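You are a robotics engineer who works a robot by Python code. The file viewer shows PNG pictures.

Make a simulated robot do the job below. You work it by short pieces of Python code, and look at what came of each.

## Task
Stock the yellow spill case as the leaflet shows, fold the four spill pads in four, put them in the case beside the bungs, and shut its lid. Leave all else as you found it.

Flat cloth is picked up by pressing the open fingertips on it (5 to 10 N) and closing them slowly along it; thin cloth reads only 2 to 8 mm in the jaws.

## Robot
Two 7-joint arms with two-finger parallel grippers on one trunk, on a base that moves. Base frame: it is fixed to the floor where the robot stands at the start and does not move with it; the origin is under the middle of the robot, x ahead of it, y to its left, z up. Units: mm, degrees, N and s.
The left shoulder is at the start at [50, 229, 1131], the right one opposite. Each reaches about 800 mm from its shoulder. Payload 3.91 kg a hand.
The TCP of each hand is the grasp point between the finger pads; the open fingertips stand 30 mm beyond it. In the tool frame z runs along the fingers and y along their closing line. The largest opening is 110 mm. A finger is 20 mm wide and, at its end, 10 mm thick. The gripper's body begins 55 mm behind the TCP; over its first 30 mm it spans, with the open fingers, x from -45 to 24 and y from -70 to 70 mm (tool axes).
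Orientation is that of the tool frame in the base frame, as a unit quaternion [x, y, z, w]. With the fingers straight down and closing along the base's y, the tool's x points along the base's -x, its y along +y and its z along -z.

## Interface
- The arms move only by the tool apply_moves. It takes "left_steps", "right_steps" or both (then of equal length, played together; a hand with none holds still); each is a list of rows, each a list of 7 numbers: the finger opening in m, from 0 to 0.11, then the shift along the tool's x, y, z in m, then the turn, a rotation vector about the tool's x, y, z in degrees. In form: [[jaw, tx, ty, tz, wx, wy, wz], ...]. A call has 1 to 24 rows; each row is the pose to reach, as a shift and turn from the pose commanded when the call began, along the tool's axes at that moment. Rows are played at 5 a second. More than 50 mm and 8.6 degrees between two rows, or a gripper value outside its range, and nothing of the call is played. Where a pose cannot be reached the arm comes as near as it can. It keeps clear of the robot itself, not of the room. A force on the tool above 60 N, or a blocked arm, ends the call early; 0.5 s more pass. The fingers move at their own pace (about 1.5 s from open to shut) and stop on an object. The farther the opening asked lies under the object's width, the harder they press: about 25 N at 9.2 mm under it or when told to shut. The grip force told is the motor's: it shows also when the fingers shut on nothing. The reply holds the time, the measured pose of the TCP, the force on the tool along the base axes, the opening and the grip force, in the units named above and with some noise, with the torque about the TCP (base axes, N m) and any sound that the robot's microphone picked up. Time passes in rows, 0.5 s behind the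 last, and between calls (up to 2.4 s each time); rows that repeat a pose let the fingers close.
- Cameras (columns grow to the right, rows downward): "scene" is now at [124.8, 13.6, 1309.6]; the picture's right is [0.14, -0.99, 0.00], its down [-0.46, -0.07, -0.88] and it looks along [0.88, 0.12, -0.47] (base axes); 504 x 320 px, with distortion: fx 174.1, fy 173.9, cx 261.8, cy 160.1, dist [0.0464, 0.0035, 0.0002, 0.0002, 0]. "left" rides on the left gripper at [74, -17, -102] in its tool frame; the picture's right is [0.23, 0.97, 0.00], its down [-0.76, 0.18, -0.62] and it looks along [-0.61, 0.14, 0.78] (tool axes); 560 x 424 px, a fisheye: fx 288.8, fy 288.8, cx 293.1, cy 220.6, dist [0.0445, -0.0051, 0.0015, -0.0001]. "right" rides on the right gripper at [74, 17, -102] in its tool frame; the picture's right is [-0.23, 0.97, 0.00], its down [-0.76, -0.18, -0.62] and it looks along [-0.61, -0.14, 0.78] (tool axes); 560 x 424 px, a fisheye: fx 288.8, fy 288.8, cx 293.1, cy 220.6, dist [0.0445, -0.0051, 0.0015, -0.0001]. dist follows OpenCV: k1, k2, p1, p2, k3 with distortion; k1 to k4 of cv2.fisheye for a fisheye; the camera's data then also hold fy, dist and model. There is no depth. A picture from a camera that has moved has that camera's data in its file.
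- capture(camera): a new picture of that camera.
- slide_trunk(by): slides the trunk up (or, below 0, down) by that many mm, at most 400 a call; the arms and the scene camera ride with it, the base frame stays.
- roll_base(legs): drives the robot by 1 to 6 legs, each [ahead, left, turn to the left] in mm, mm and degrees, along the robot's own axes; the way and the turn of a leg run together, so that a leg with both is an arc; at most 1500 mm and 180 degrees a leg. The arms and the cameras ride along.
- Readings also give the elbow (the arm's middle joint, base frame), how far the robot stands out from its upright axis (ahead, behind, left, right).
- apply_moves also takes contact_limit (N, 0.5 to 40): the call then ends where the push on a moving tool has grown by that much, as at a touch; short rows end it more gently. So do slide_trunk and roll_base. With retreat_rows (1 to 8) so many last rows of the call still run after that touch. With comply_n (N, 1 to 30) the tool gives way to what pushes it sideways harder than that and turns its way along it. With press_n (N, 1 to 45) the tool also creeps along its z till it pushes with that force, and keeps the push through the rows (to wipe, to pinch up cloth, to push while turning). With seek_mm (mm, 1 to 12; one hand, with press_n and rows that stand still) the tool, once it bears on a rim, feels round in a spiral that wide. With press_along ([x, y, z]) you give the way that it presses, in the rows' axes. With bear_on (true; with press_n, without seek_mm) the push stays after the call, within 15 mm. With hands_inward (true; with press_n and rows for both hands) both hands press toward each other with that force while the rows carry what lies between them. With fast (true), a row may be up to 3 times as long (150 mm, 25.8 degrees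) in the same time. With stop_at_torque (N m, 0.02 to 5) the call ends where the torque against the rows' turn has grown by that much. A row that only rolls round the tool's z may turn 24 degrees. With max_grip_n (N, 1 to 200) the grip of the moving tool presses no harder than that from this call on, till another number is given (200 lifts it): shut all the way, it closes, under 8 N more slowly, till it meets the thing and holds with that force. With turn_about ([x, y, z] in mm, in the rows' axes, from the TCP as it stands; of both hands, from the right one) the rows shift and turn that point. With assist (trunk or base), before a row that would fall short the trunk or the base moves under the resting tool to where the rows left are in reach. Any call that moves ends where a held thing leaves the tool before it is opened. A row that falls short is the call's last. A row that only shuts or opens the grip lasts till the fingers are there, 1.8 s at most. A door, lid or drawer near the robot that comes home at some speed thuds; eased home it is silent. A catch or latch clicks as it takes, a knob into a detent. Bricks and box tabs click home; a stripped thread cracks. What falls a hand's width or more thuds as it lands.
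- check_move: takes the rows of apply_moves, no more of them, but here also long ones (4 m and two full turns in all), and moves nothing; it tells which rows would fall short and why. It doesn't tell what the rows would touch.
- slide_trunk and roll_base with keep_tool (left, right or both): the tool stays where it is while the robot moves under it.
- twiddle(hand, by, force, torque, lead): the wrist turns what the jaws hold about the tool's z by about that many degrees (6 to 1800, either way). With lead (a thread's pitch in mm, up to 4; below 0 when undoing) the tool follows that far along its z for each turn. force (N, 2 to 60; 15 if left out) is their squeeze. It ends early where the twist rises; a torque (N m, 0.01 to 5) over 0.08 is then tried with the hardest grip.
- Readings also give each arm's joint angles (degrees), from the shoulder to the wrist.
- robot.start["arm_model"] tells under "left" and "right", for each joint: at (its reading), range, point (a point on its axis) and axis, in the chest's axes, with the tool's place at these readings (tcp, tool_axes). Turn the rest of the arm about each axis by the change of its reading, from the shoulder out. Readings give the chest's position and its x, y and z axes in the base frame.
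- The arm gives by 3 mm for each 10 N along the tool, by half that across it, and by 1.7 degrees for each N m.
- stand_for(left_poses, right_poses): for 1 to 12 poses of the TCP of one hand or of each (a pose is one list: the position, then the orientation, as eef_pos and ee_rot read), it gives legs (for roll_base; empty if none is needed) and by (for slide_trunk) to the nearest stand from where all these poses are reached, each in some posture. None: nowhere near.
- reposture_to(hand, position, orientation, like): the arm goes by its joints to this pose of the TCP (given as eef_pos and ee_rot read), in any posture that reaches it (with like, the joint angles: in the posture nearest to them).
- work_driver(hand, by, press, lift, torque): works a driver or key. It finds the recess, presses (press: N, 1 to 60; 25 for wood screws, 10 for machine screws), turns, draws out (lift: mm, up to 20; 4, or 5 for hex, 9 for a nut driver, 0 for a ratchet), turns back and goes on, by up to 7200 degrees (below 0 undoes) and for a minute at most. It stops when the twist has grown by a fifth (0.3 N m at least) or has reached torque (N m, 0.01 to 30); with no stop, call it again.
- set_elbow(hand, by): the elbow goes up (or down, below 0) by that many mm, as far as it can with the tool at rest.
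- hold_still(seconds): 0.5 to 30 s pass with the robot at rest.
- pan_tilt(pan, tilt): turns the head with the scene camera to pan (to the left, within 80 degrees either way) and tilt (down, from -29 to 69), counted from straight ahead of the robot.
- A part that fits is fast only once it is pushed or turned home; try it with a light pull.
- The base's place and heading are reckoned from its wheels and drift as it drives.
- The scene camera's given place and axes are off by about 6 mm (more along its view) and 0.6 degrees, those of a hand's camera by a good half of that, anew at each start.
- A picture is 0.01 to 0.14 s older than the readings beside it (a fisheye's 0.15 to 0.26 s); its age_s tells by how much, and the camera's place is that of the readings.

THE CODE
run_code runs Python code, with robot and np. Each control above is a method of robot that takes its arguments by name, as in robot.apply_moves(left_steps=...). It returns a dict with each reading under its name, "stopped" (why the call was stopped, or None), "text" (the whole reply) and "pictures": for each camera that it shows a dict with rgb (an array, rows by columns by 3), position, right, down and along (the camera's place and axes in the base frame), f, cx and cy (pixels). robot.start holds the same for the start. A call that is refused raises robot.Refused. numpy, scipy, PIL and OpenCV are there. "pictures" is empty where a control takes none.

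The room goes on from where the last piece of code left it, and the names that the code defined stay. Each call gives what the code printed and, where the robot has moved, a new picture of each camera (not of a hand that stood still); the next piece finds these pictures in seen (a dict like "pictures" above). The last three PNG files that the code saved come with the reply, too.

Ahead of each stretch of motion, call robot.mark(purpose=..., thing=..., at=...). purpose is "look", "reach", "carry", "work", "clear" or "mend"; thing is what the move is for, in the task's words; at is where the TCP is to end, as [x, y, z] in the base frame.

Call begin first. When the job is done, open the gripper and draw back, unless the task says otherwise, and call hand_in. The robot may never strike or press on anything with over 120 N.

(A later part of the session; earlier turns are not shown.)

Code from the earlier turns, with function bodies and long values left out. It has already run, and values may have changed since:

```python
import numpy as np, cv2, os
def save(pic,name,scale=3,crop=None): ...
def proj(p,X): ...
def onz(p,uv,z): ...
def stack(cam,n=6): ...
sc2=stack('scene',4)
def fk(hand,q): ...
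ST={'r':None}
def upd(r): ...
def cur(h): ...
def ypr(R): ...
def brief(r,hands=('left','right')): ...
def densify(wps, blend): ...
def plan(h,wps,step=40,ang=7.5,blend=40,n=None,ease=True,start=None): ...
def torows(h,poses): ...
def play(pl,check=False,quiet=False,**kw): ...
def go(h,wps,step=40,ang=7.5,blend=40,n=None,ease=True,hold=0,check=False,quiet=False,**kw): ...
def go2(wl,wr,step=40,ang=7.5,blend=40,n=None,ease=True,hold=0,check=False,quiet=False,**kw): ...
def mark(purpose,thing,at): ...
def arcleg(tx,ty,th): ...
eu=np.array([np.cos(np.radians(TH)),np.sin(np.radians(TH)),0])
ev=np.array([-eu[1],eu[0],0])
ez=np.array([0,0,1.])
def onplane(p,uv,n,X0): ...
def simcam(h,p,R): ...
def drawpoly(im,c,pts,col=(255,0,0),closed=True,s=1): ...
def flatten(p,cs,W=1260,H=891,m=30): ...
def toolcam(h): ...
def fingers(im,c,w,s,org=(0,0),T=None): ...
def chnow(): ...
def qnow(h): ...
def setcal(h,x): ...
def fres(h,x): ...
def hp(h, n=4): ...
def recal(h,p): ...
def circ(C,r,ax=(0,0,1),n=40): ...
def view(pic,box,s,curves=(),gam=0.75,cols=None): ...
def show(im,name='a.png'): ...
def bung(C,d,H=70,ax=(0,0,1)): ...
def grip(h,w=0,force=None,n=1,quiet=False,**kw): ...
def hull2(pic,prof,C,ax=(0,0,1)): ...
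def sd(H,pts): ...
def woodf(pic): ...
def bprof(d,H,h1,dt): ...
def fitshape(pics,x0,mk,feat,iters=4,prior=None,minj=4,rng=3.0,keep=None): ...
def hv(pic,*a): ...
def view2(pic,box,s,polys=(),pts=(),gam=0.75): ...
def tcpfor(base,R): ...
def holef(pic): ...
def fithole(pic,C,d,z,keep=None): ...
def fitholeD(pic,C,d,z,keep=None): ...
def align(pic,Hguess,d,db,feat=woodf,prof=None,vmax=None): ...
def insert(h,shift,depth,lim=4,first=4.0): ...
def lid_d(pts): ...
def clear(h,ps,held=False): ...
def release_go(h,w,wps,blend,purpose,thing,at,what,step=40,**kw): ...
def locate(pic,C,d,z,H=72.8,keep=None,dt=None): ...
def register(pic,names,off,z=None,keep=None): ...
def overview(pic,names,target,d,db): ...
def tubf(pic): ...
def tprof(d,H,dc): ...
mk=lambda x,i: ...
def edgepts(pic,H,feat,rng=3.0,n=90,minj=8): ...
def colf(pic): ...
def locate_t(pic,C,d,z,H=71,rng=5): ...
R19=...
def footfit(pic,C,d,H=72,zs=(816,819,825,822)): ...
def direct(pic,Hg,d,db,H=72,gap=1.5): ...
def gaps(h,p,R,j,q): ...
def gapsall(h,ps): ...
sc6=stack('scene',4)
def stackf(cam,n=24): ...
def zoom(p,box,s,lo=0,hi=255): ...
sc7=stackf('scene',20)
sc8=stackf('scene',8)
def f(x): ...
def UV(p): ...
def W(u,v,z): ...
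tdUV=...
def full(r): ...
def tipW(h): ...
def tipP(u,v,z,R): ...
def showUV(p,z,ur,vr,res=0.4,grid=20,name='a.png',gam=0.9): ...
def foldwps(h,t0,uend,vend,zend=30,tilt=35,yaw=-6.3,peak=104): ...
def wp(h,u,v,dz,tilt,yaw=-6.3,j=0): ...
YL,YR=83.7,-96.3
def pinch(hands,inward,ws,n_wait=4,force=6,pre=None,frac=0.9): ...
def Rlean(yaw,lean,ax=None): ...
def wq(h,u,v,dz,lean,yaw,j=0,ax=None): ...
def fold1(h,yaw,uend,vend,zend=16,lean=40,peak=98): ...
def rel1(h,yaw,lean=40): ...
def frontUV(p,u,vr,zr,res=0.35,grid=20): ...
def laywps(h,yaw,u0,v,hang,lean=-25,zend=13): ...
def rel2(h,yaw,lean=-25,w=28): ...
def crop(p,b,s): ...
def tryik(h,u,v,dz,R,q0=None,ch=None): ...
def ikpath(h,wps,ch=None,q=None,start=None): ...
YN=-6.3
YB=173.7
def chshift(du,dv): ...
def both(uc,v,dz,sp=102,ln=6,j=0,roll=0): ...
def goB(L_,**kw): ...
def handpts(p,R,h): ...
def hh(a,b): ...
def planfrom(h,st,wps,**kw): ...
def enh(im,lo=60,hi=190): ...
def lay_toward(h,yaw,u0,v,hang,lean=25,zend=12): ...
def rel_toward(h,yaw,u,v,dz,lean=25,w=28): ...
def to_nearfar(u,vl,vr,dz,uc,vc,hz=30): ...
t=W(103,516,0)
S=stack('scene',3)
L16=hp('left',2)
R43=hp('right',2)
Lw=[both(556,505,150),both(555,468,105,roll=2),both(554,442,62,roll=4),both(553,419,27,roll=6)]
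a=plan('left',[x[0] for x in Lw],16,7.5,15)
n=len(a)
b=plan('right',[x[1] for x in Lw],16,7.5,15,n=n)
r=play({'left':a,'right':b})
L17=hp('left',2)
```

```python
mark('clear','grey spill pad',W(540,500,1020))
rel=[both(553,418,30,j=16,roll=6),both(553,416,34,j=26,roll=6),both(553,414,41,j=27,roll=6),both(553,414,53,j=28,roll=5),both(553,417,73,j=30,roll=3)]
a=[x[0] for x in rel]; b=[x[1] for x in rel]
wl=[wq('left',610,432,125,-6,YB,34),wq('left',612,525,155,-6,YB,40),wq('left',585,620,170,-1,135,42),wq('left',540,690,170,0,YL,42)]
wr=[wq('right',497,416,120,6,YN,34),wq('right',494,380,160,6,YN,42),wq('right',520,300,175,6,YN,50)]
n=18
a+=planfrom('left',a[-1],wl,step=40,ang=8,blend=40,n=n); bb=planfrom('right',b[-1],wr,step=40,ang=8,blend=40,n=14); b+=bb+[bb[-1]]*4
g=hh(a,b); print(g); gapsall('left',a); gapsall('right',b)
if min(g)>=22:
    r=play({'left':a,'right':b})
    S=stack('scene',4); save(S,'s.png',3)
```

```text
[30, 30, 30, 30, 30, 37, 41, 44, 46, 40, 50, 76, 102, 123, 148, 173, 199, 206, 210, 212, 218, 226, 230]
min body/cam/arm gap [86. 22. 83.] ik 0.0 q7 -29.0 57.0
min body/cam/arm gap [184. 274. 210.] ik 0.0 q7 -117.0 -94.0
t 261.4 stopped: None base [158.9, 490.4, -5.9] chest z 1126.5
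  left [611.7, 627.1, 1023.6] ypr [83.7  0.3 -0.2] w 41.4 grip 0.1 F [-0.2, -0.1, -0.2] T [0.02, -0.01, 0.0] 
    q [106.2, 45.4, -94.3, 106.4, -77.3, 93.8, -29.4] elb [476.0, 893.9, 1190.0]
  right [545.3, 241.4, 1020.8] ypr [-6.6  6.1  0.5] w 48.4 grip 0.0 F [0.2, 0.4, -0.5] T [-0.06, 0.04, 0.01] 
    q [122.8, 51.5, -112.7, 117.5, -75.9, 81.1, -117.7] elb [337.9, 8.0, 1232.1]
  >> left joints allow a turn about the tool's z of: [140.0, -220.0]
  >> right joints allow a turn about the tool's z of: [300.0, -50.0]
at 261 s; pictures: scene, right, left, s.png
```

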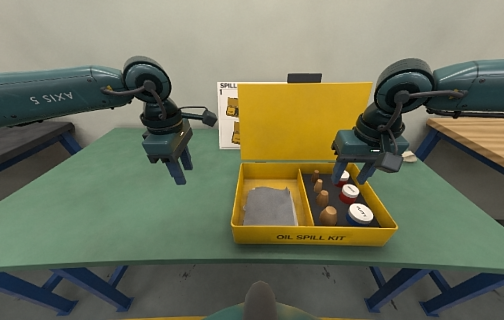

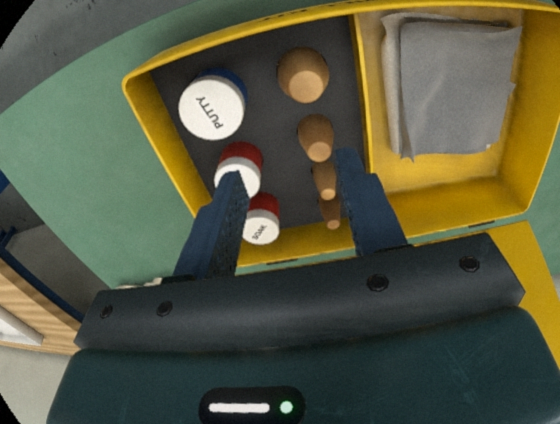

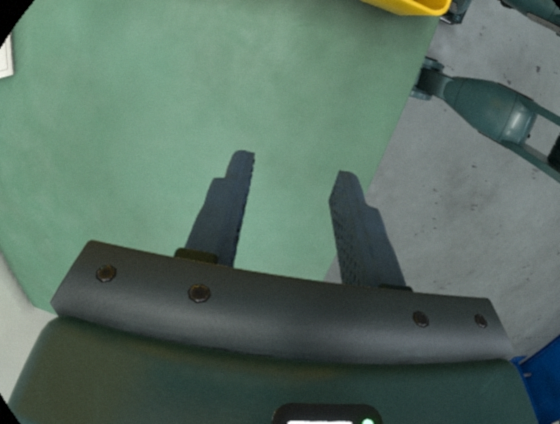

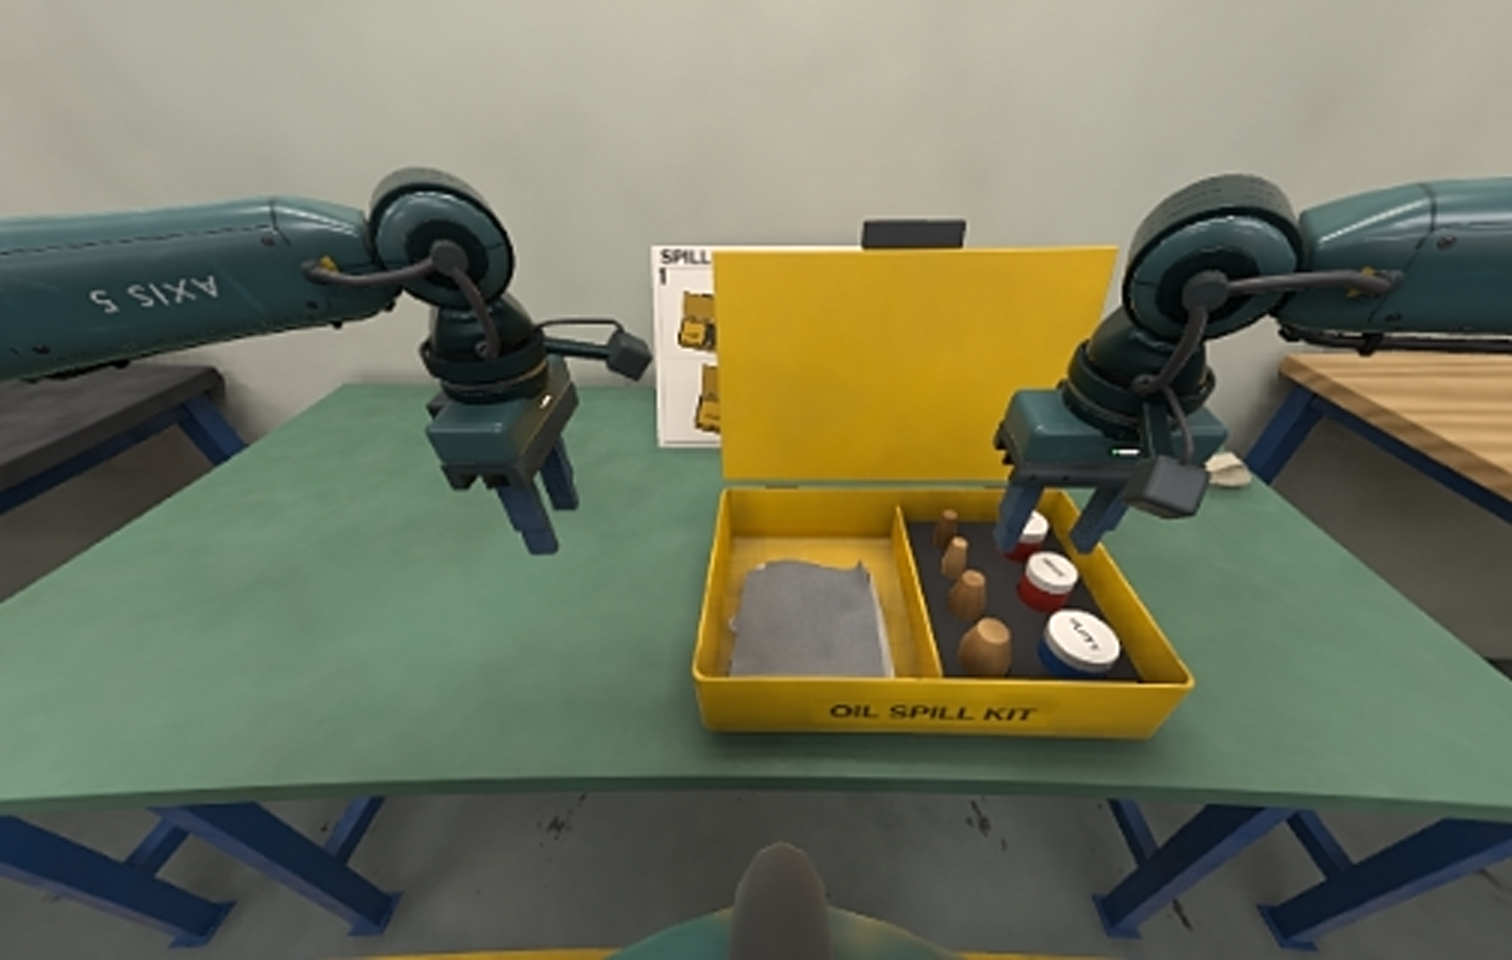

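```python
mark('look','spill pads',cur('right')[0])
r=upd(robot.pan_tilt(pan=-80,tilt=15))
SA=stackf('scene',12); save(SA,'a.png',3)
```

```text
at 263 s; pictures: scene, a.png
```

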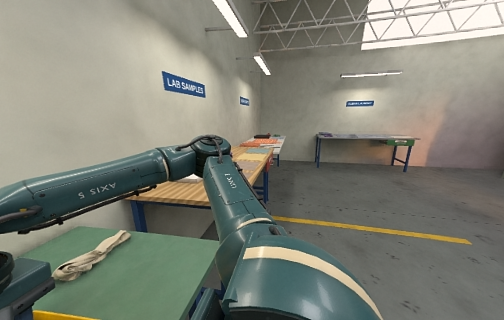

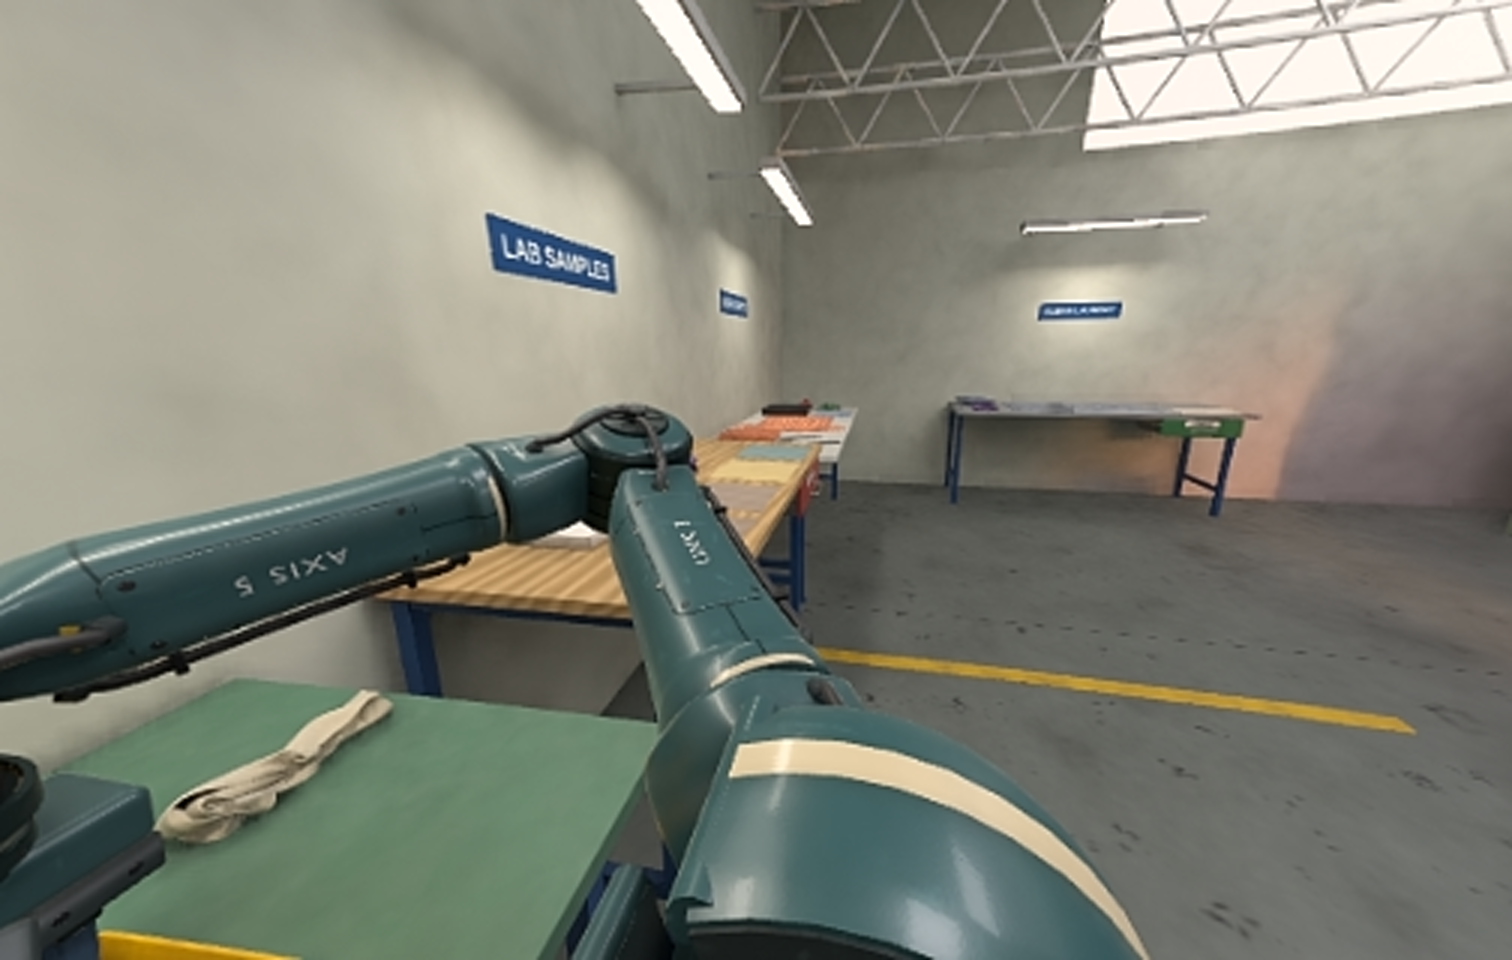

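```python
SA=stackf('scene',30)
show(zoom(SA,(305,92,430,178),12,30,220),'a.png'); show(zoom(SA,(225,120,300,180),14,20,230),'b.png')
```

```text
at 263 s; pictures: a.png, b.png
```

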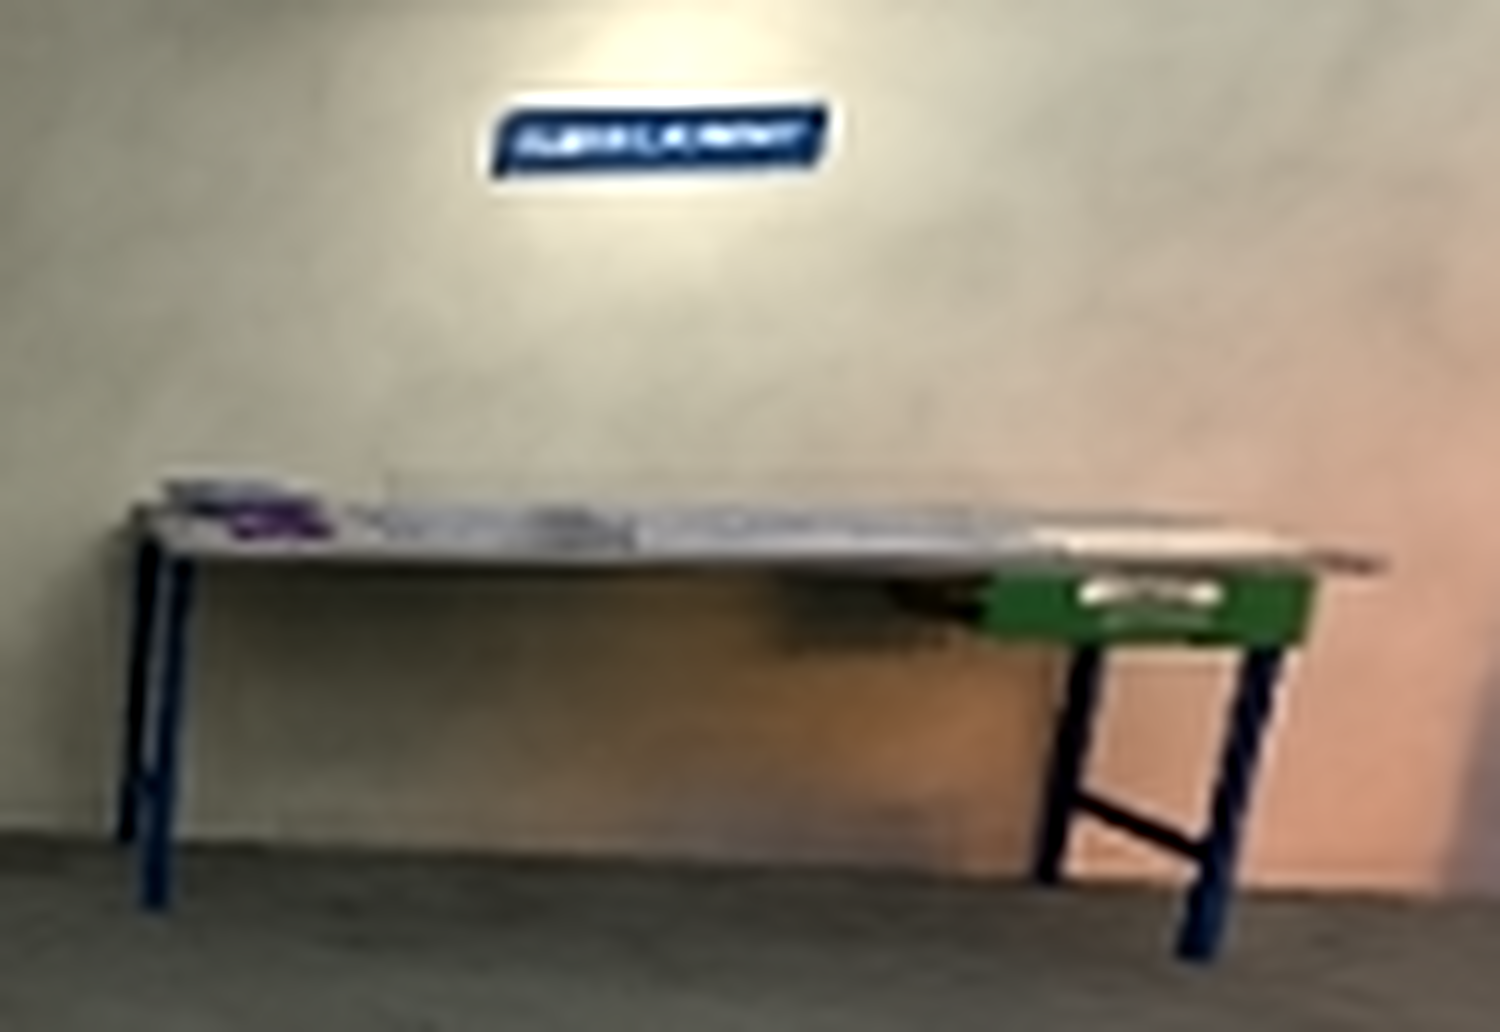

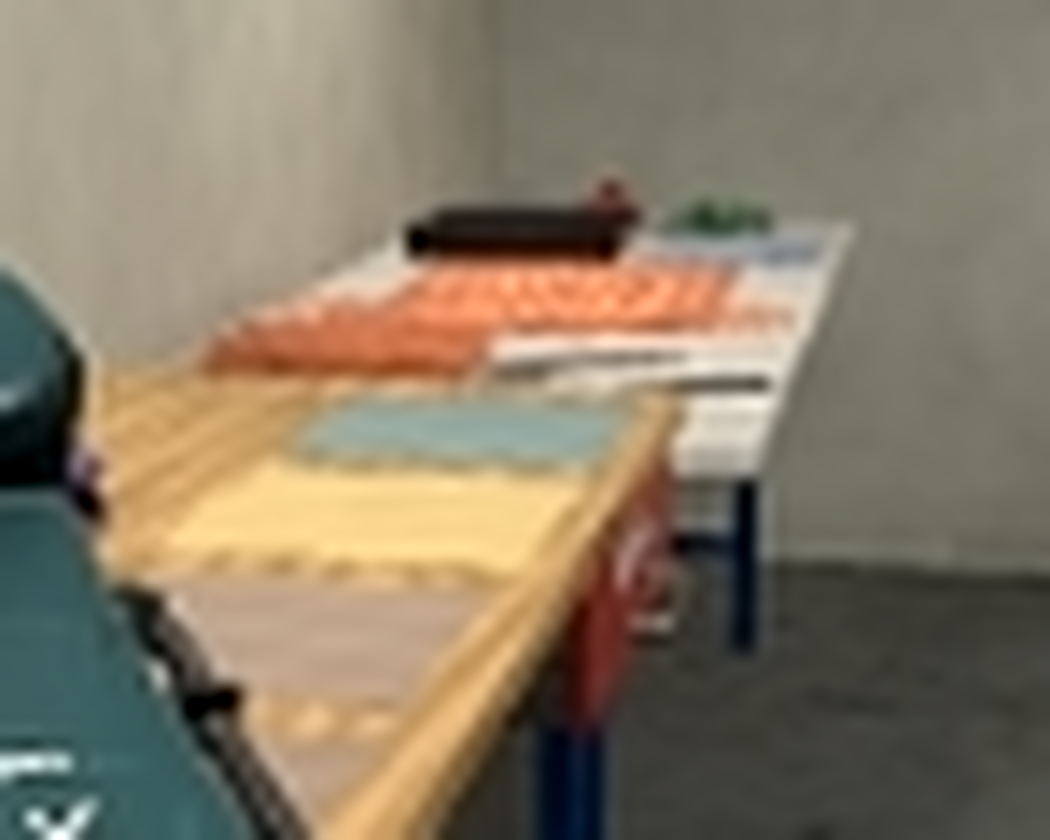

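```python
def rot180(p): return p['rgb'][::-1,::-1]
show(np.vstack([np.hstack([rot180(globals()[n]) for n in ('R1c','R2','R3')]),np.hstack([rot180(globals()[n]) for n in ('R24','R22','R19')])]),'a.png')
show(zoom(SA,(40,215,145,295),12,20,230),'b.png')
```

```text
at 263 s; pictures: a.png, b.png
```

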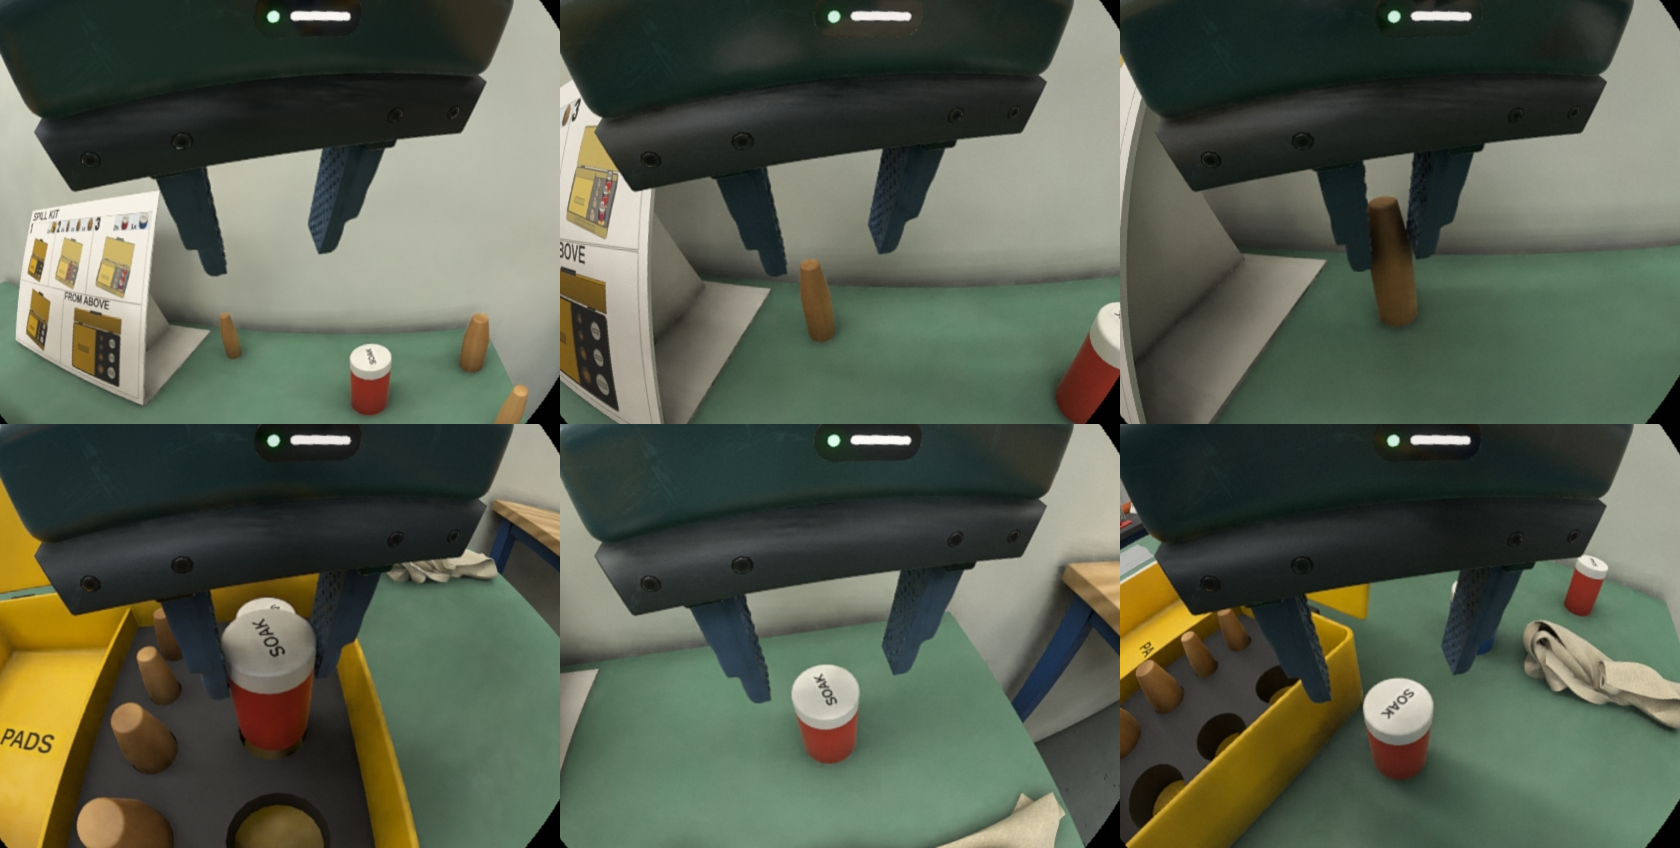

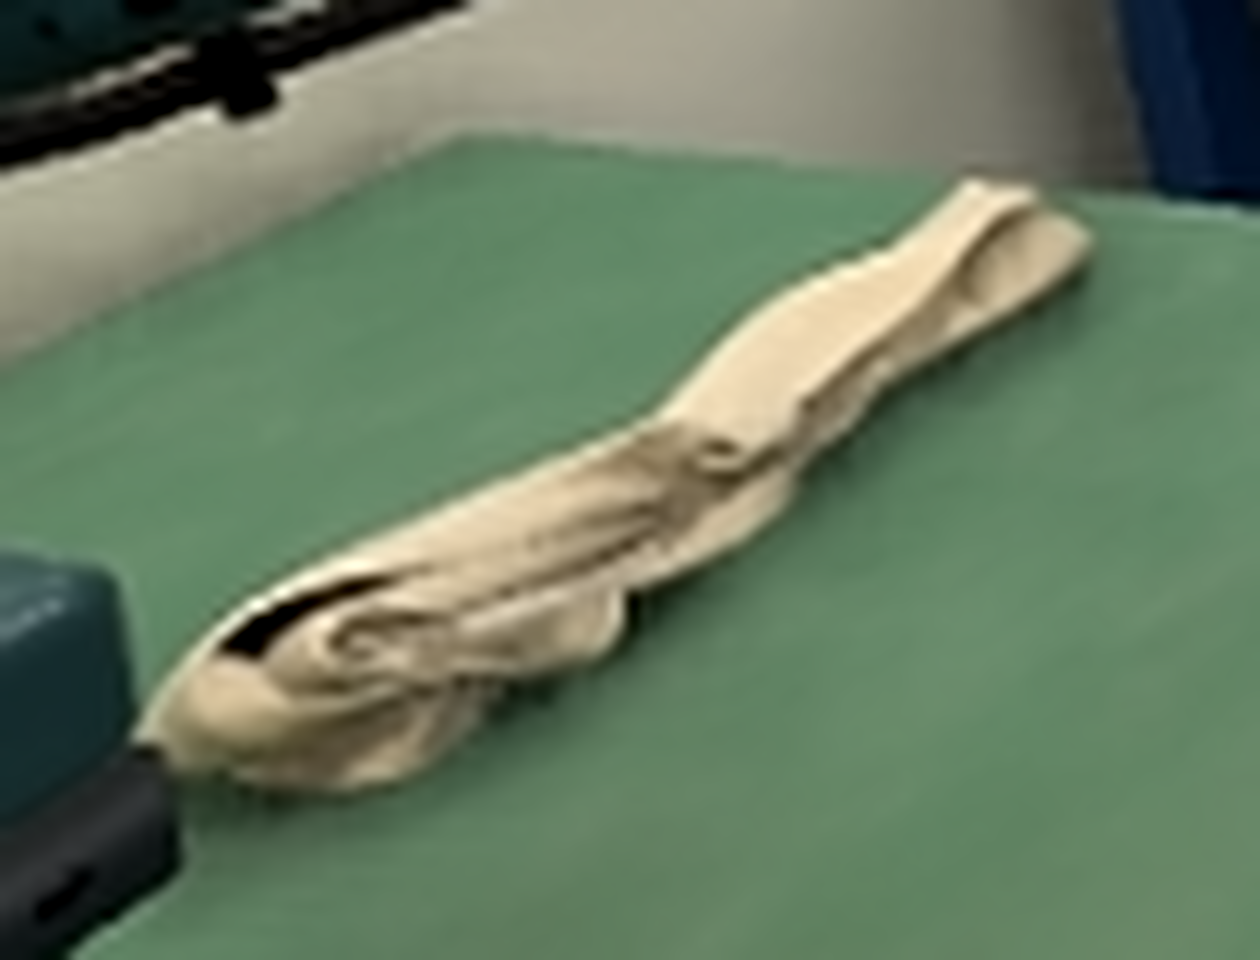

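```python
show(np.hstack([tdUV(SA,828,(740,960),(-220,120),0.5,20,0.9),tdUV(sc6,828,(740,960),(-220,120),0.5,20,0.9)]),'a.png')
t=W(165,175,0); du,dv=165-UV(np.r_[ST['r']['robot x, y, heading'][:2],0])[0],175-UV(np.r_[ST['r']['robot x, y, heading'][:2],0])[1]
ch=chshift(du,dv)
for u,v,dz,ln in [(840,-60,140,15),(850,-60,20,15),(850,-160,10,15),(850,-160,10,0),(850,0,30,10)]:
    q,ep,er,J=tryik('right',u,v,dz,Rlean(YN,ln),None,ch); print(u,v,dz,ln,np.round(q),ep,er)
```

```text
840 -60 140 15 [ 103.   24. -111.   51.  -77.   72. -155.] 0.0 0.0
850 -60 20 15 [  90.   20. -113.   43.  -79.   61. -157.] 0.0 0.0
850 -160 10 15 [  83.   29.  -95.   37.  -90.   65. -170.] 1.0 0.4
850 -160 10 0 [  84.   22.  -95.   28.  -90.   75. -170.] 24.3 7.7
850 0 30 10 [  89.    8. -111.   28.  -75.   70. -160.] 0.0 0.0
at 263 s; pictures: a.png
```

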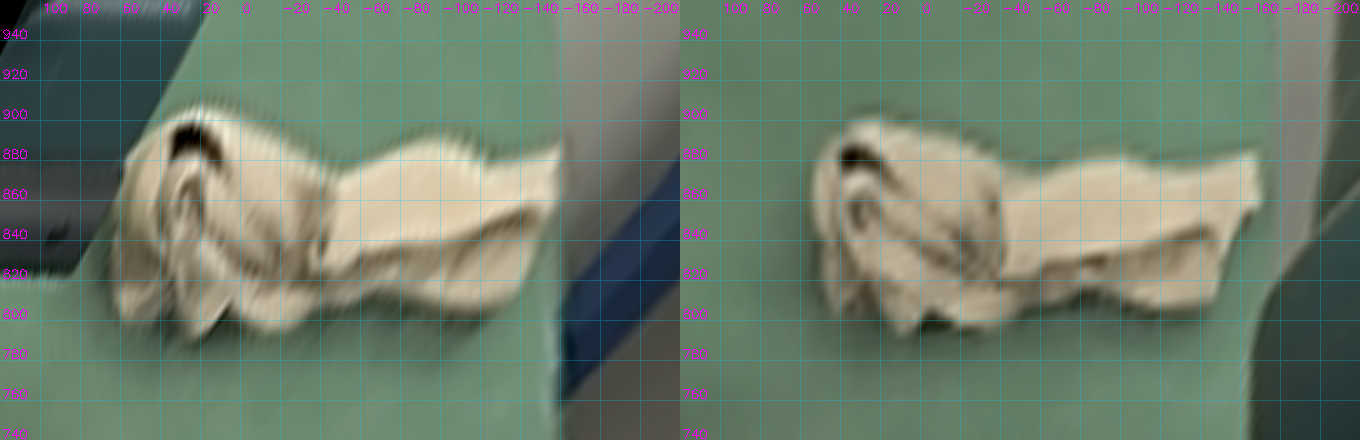

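```python
mark('reach','crumpled spill pads',W(845,0,980))
r=upd(robot.pan_tilt(pan=-15,tilt=38))
t=W(200,125,0)
r=upd(robot.roll_base(legs=[arcleg(t[0],t[1],14.0)])); brief(r,('left','right'))
print(tipW('left'),tipW('right'))
S=stack('scene',4); save(S,'s.png',3)
wps=[wq('right',760,20,160,3,-50,60),wq('right',842,-5,125,0,YR,70)]
q,E,J,ps=ikpath('right',wps); print(np.round(q),E); gapsall('right',ps)
```

```text
t 269.0 stopped: None base [209.4, 94.7, 13.4] chest z 1126.5
  left [593.2, 371.4, 1023.8] ypr [103.1   0.2  -0.1] w 41.4 grip 0.1 F [-0.1, 0.4, -0.4] T [-0.05, 0.0, 0.0] 
    q [106.2, 45.3, -94.4, 106.3, -77.3, 93.9, -29.3] elb [377.2, 577.9, 1189.8]
  right [657.6, -14.6, 1020.9] ypr [12.7  6.1  0.5] w 48.4 grip 0.0 F [-0.3, 0.5, -0.4] T [-0.06, -0.03, 0.01] 
    q [122.8, 51.5, -112.7, 117.5, -75.8, 81.1, -117.7] elb [539.0, -303.9, 1232.0]
[549.6 433.4 993.8] [658.2  57.8 991.1]
[ 112.   41. -122.   69.  -68.   80.  -49.] [0. 0.]
min body/cam/arm gap [ 94.  71. 120.] ik 0.0 q7 -114.0 -48.0
at 269 s; pictures: scene, right, left, s.png
```

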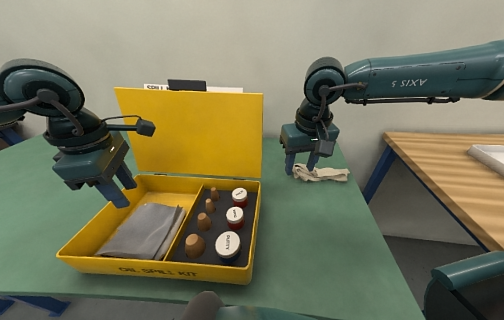

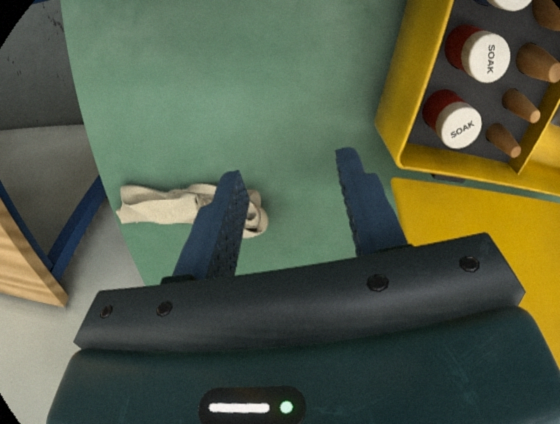

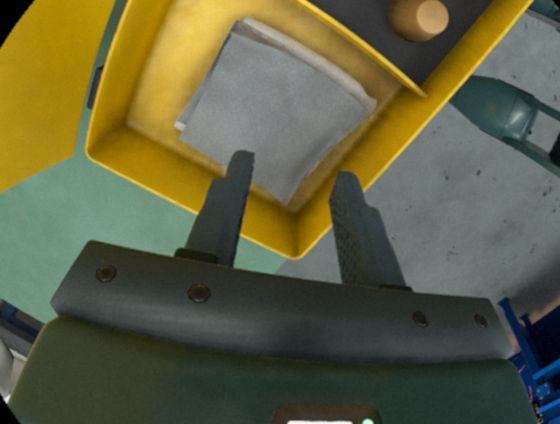

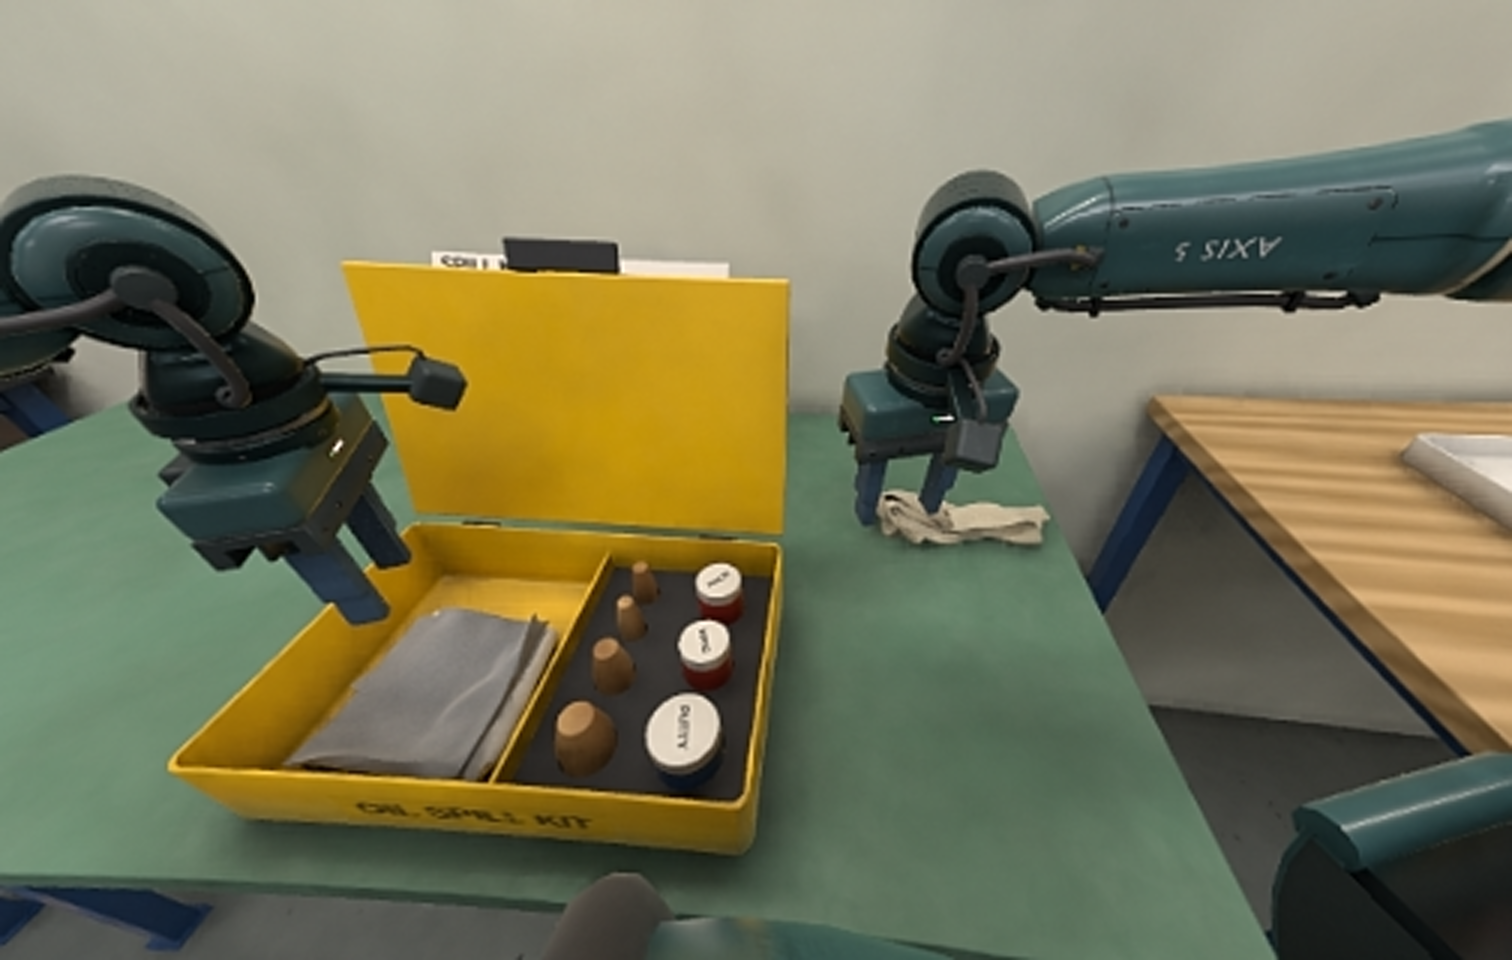

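```python
R44=hp('right',3)
wps=[wq('right',760,10,155,3,-50,60),wq('right',845,-15,115,0,YR,80)]
r=go('right',wps,ang=8)
R45=hp('right',8); save(R45,'r.png',3,crop=(100,0,480,260))
show(tdUV(R45,830,(770,930),(-200,90),0.2,20,1.0),'a.png')
```

```text
t 272.5 stopped: None base [209.5, 94.6, 13.4] chest z 1126.2
  right [838.5, -106.8, 961.9] ypr [-96.3  -0.1  -0.1] w 78.3 grip 0.1 F [-0.1, 0.4, -0.2] T [-0.06, 0.0, 0.02] 
    q [110.2, 41.8, -121.8, 68.4, -69.0, 79.5, -50.1] elb [582.1, -255.9, 1200.0]
  >> right joints allow a turn about the tool's z of: [220.0, -120.0]
at 272 s; pictures: scene, right, r.png, a.png
```

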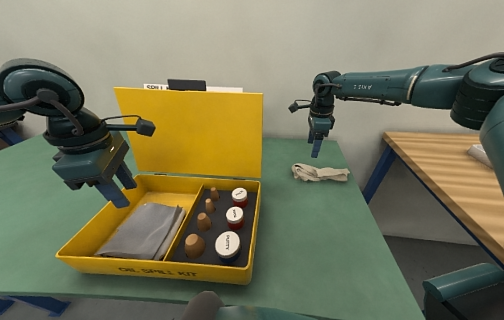

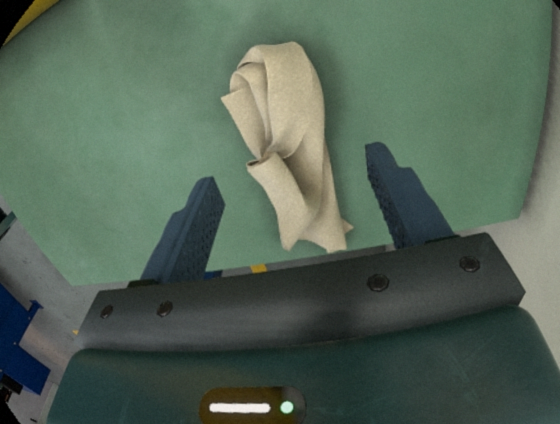

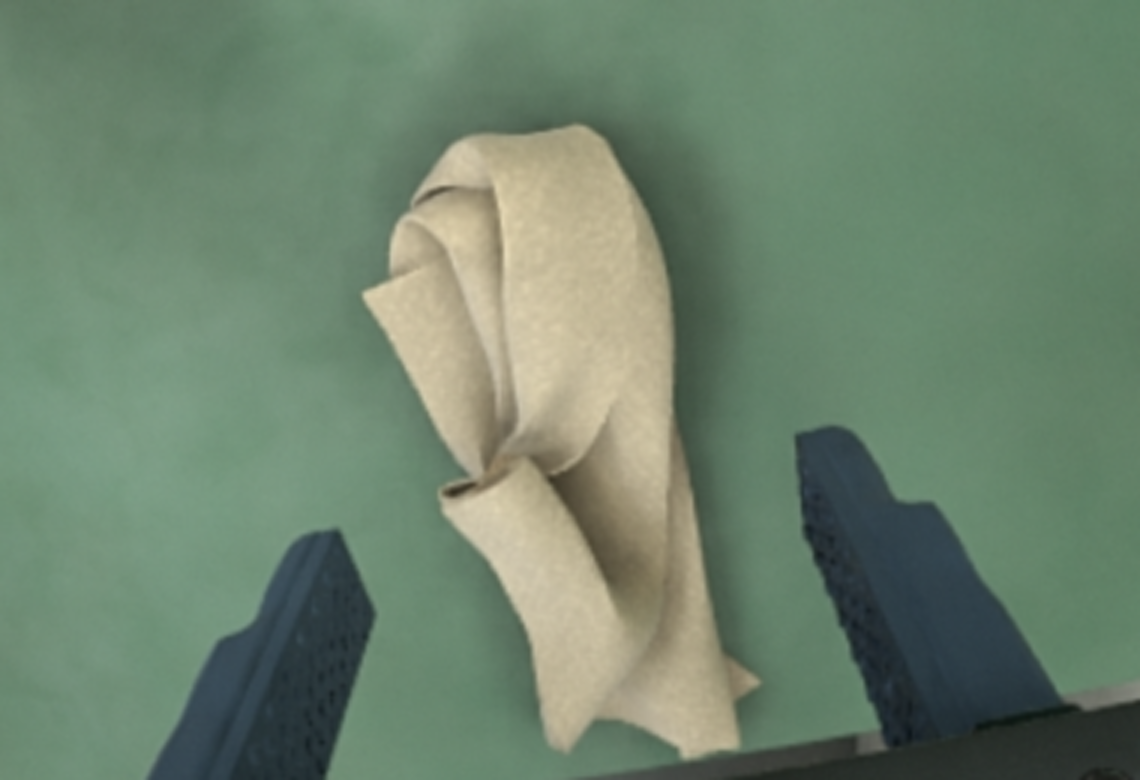

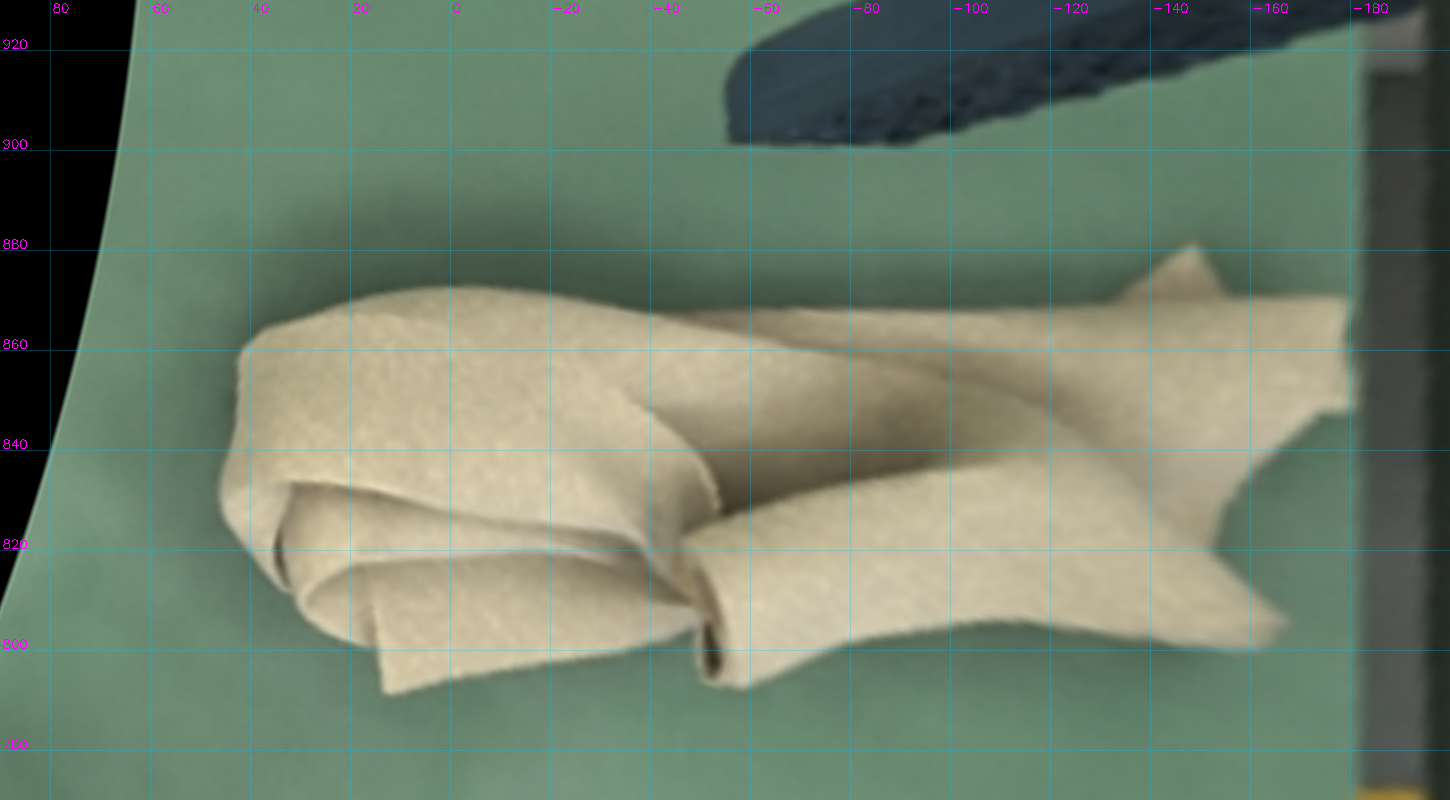

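```python
names=[k for k,v in globals().items() if isinstance(v,dict) and 'rgb' in v and 'position' in v and v['position'][2]>800]
us=np.arange(1180,400,-4.); vs=np.arange(1350,-220,-4.); V,U=np.meshgrid(vs,us); PW=U[...,None]*eu+V[...,None]*ev+818*ez
cnt=np.zeros(U.shape,int); who={}
for k in names:
    p=globals()[k]
    try: uv=proj(p,PW)
    except Exception as e: continue
    d=PW-p['position']; cs=(d@p['along'])/np.linalg.norm(d,axis=-1)
    H,Wd=p['rgb'].shape[:2]; ok=(uv[...,0]>1)&(uv[...,0]<Wd-2)&(uv[...,1]>1)&(uv[...,1]<H-2)&(cs>0.35)
    im=cv2.remap(p['rgb'],uv[...,0].astype(np.float32),uv[...,1].astype(np.float32),cv2.INTER_LINEAR).astype(float)
    g=ok&(im[...,1]>im[...,0]*1.15)&(im[...,1]>im[...,2]*1.12)&(im[...,1]>55)
    cnt+=g; who[k]=g
m=np.zeros(U.shape+(3,),np.uint8); m[cnt>=1]=(60,110,60); m[cnt>=3]=(90,200,90)
m=cv2.resize(m,None,fx=4,fy=4,interpolation=cv2.INTER_NEAREST)
for x in range(400,1180,100): cv2.line(m,(0,1180-x),(m.shape[1],1180-x),(0,150,255),1); cv2.putText(m,str(x),(2,1180-x-2),0,0.5,(255,0,255),1)
for y in range(-200,1350,100): cv2.line(m,(1350-y,0),(1350-y,m.shape[0]),(0,150,255),1); cv2.putText(m,str(y),(1350-y+2,12),0,0.5,(255,0,255),1)
show(m,'a.png')
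```

```text
at 272 s; pictures: a.png
```

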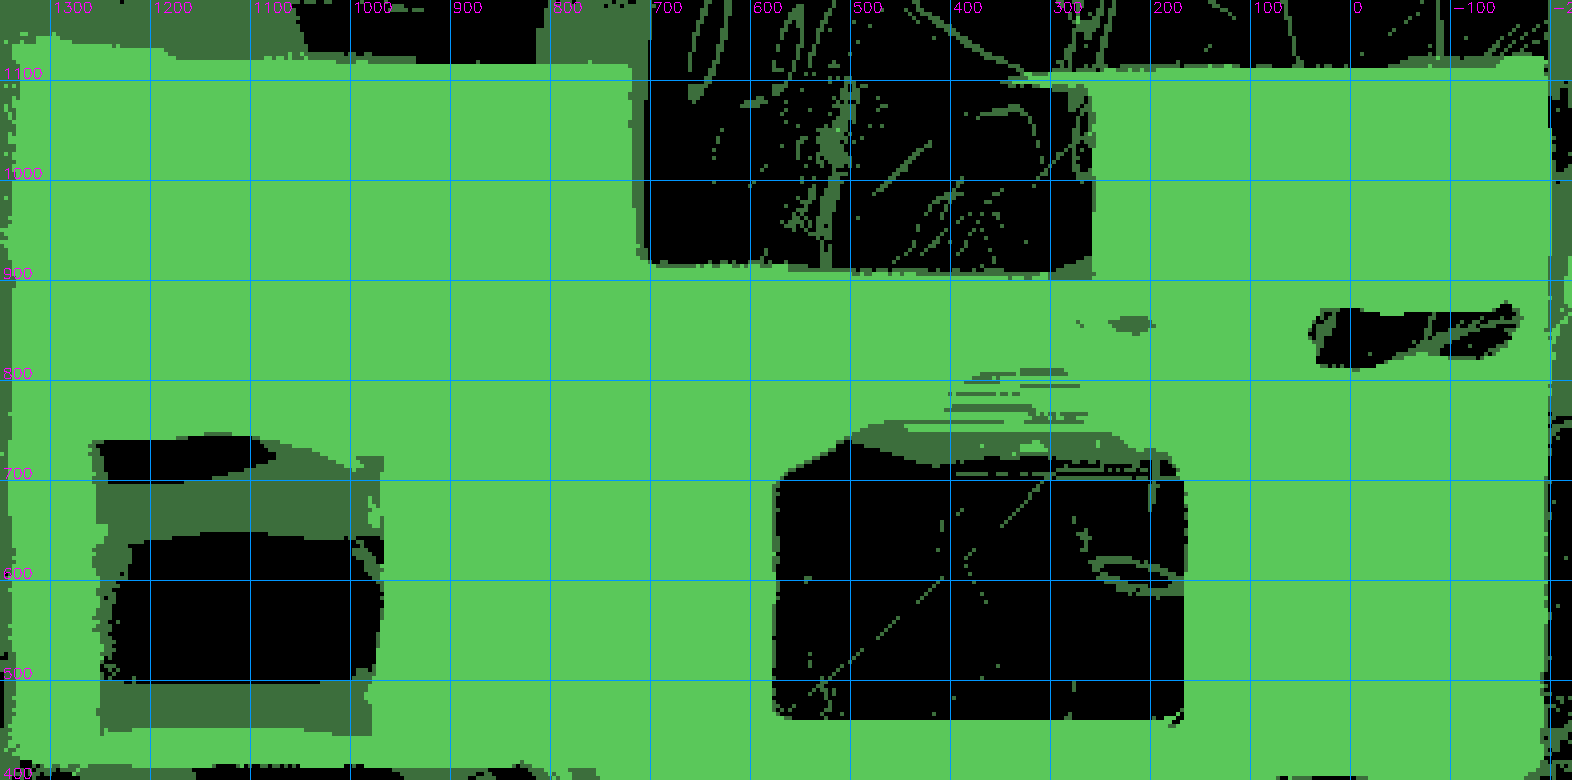

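```python
S=stackf('scene',16)
Pc=W(795,12,830)
def around(p,P,half,s):
    uv=proj(p,P); b=(int(uv[0])-half,int(uv[1])-half,int(uv[0])+half,int(uv[1])+half)
    im=np.pad(p['rgb'],((100,100),(100,100),(0,0)))[b[1]+100:b[3]+100,b[0]+100:b[2]+100]
    im=cv2.resize(im,None,fx=s,fy=s,interpolation=cv2.INTER_LANCZOS4); return im,b,s
# epipolar marks of the corner seen in R45 at heights 820..850
cpx=np.array([100+363/3-0.33,294/3-0.33])
pts=[onz(R45,cpx,z) for z in (820,830,840,850)]
print([np.round(np.r_[UV(q)[:2],q[2]],1) for q in pts])
ims=[]
for p,half,s in [(S,25,12),(R44,50,6),(R19,50,6)]:
    im,b,s=around(p,Pc,half,s)
    for q,c in zip(pts,[(255,0,0),(255,255,0),(0,255,255),(0,0,255)]):
        uv=(proj(p,q)-b[:2]+0.5)*s-0.5; cv2.circle(im,(int(uv[0]),int(uv[1])),3,c,-1)
    ims.append(im)
show(np.hstack(ims),'a.png')
```

```text
[array([788.6,  10.9, 820. ]), array([791.6,  12.8, 830. ]), array([794.7,  14.7, 840. ]), array([797.7,  16.5, 850. ])]
at 272 s; pictures: a.png
```

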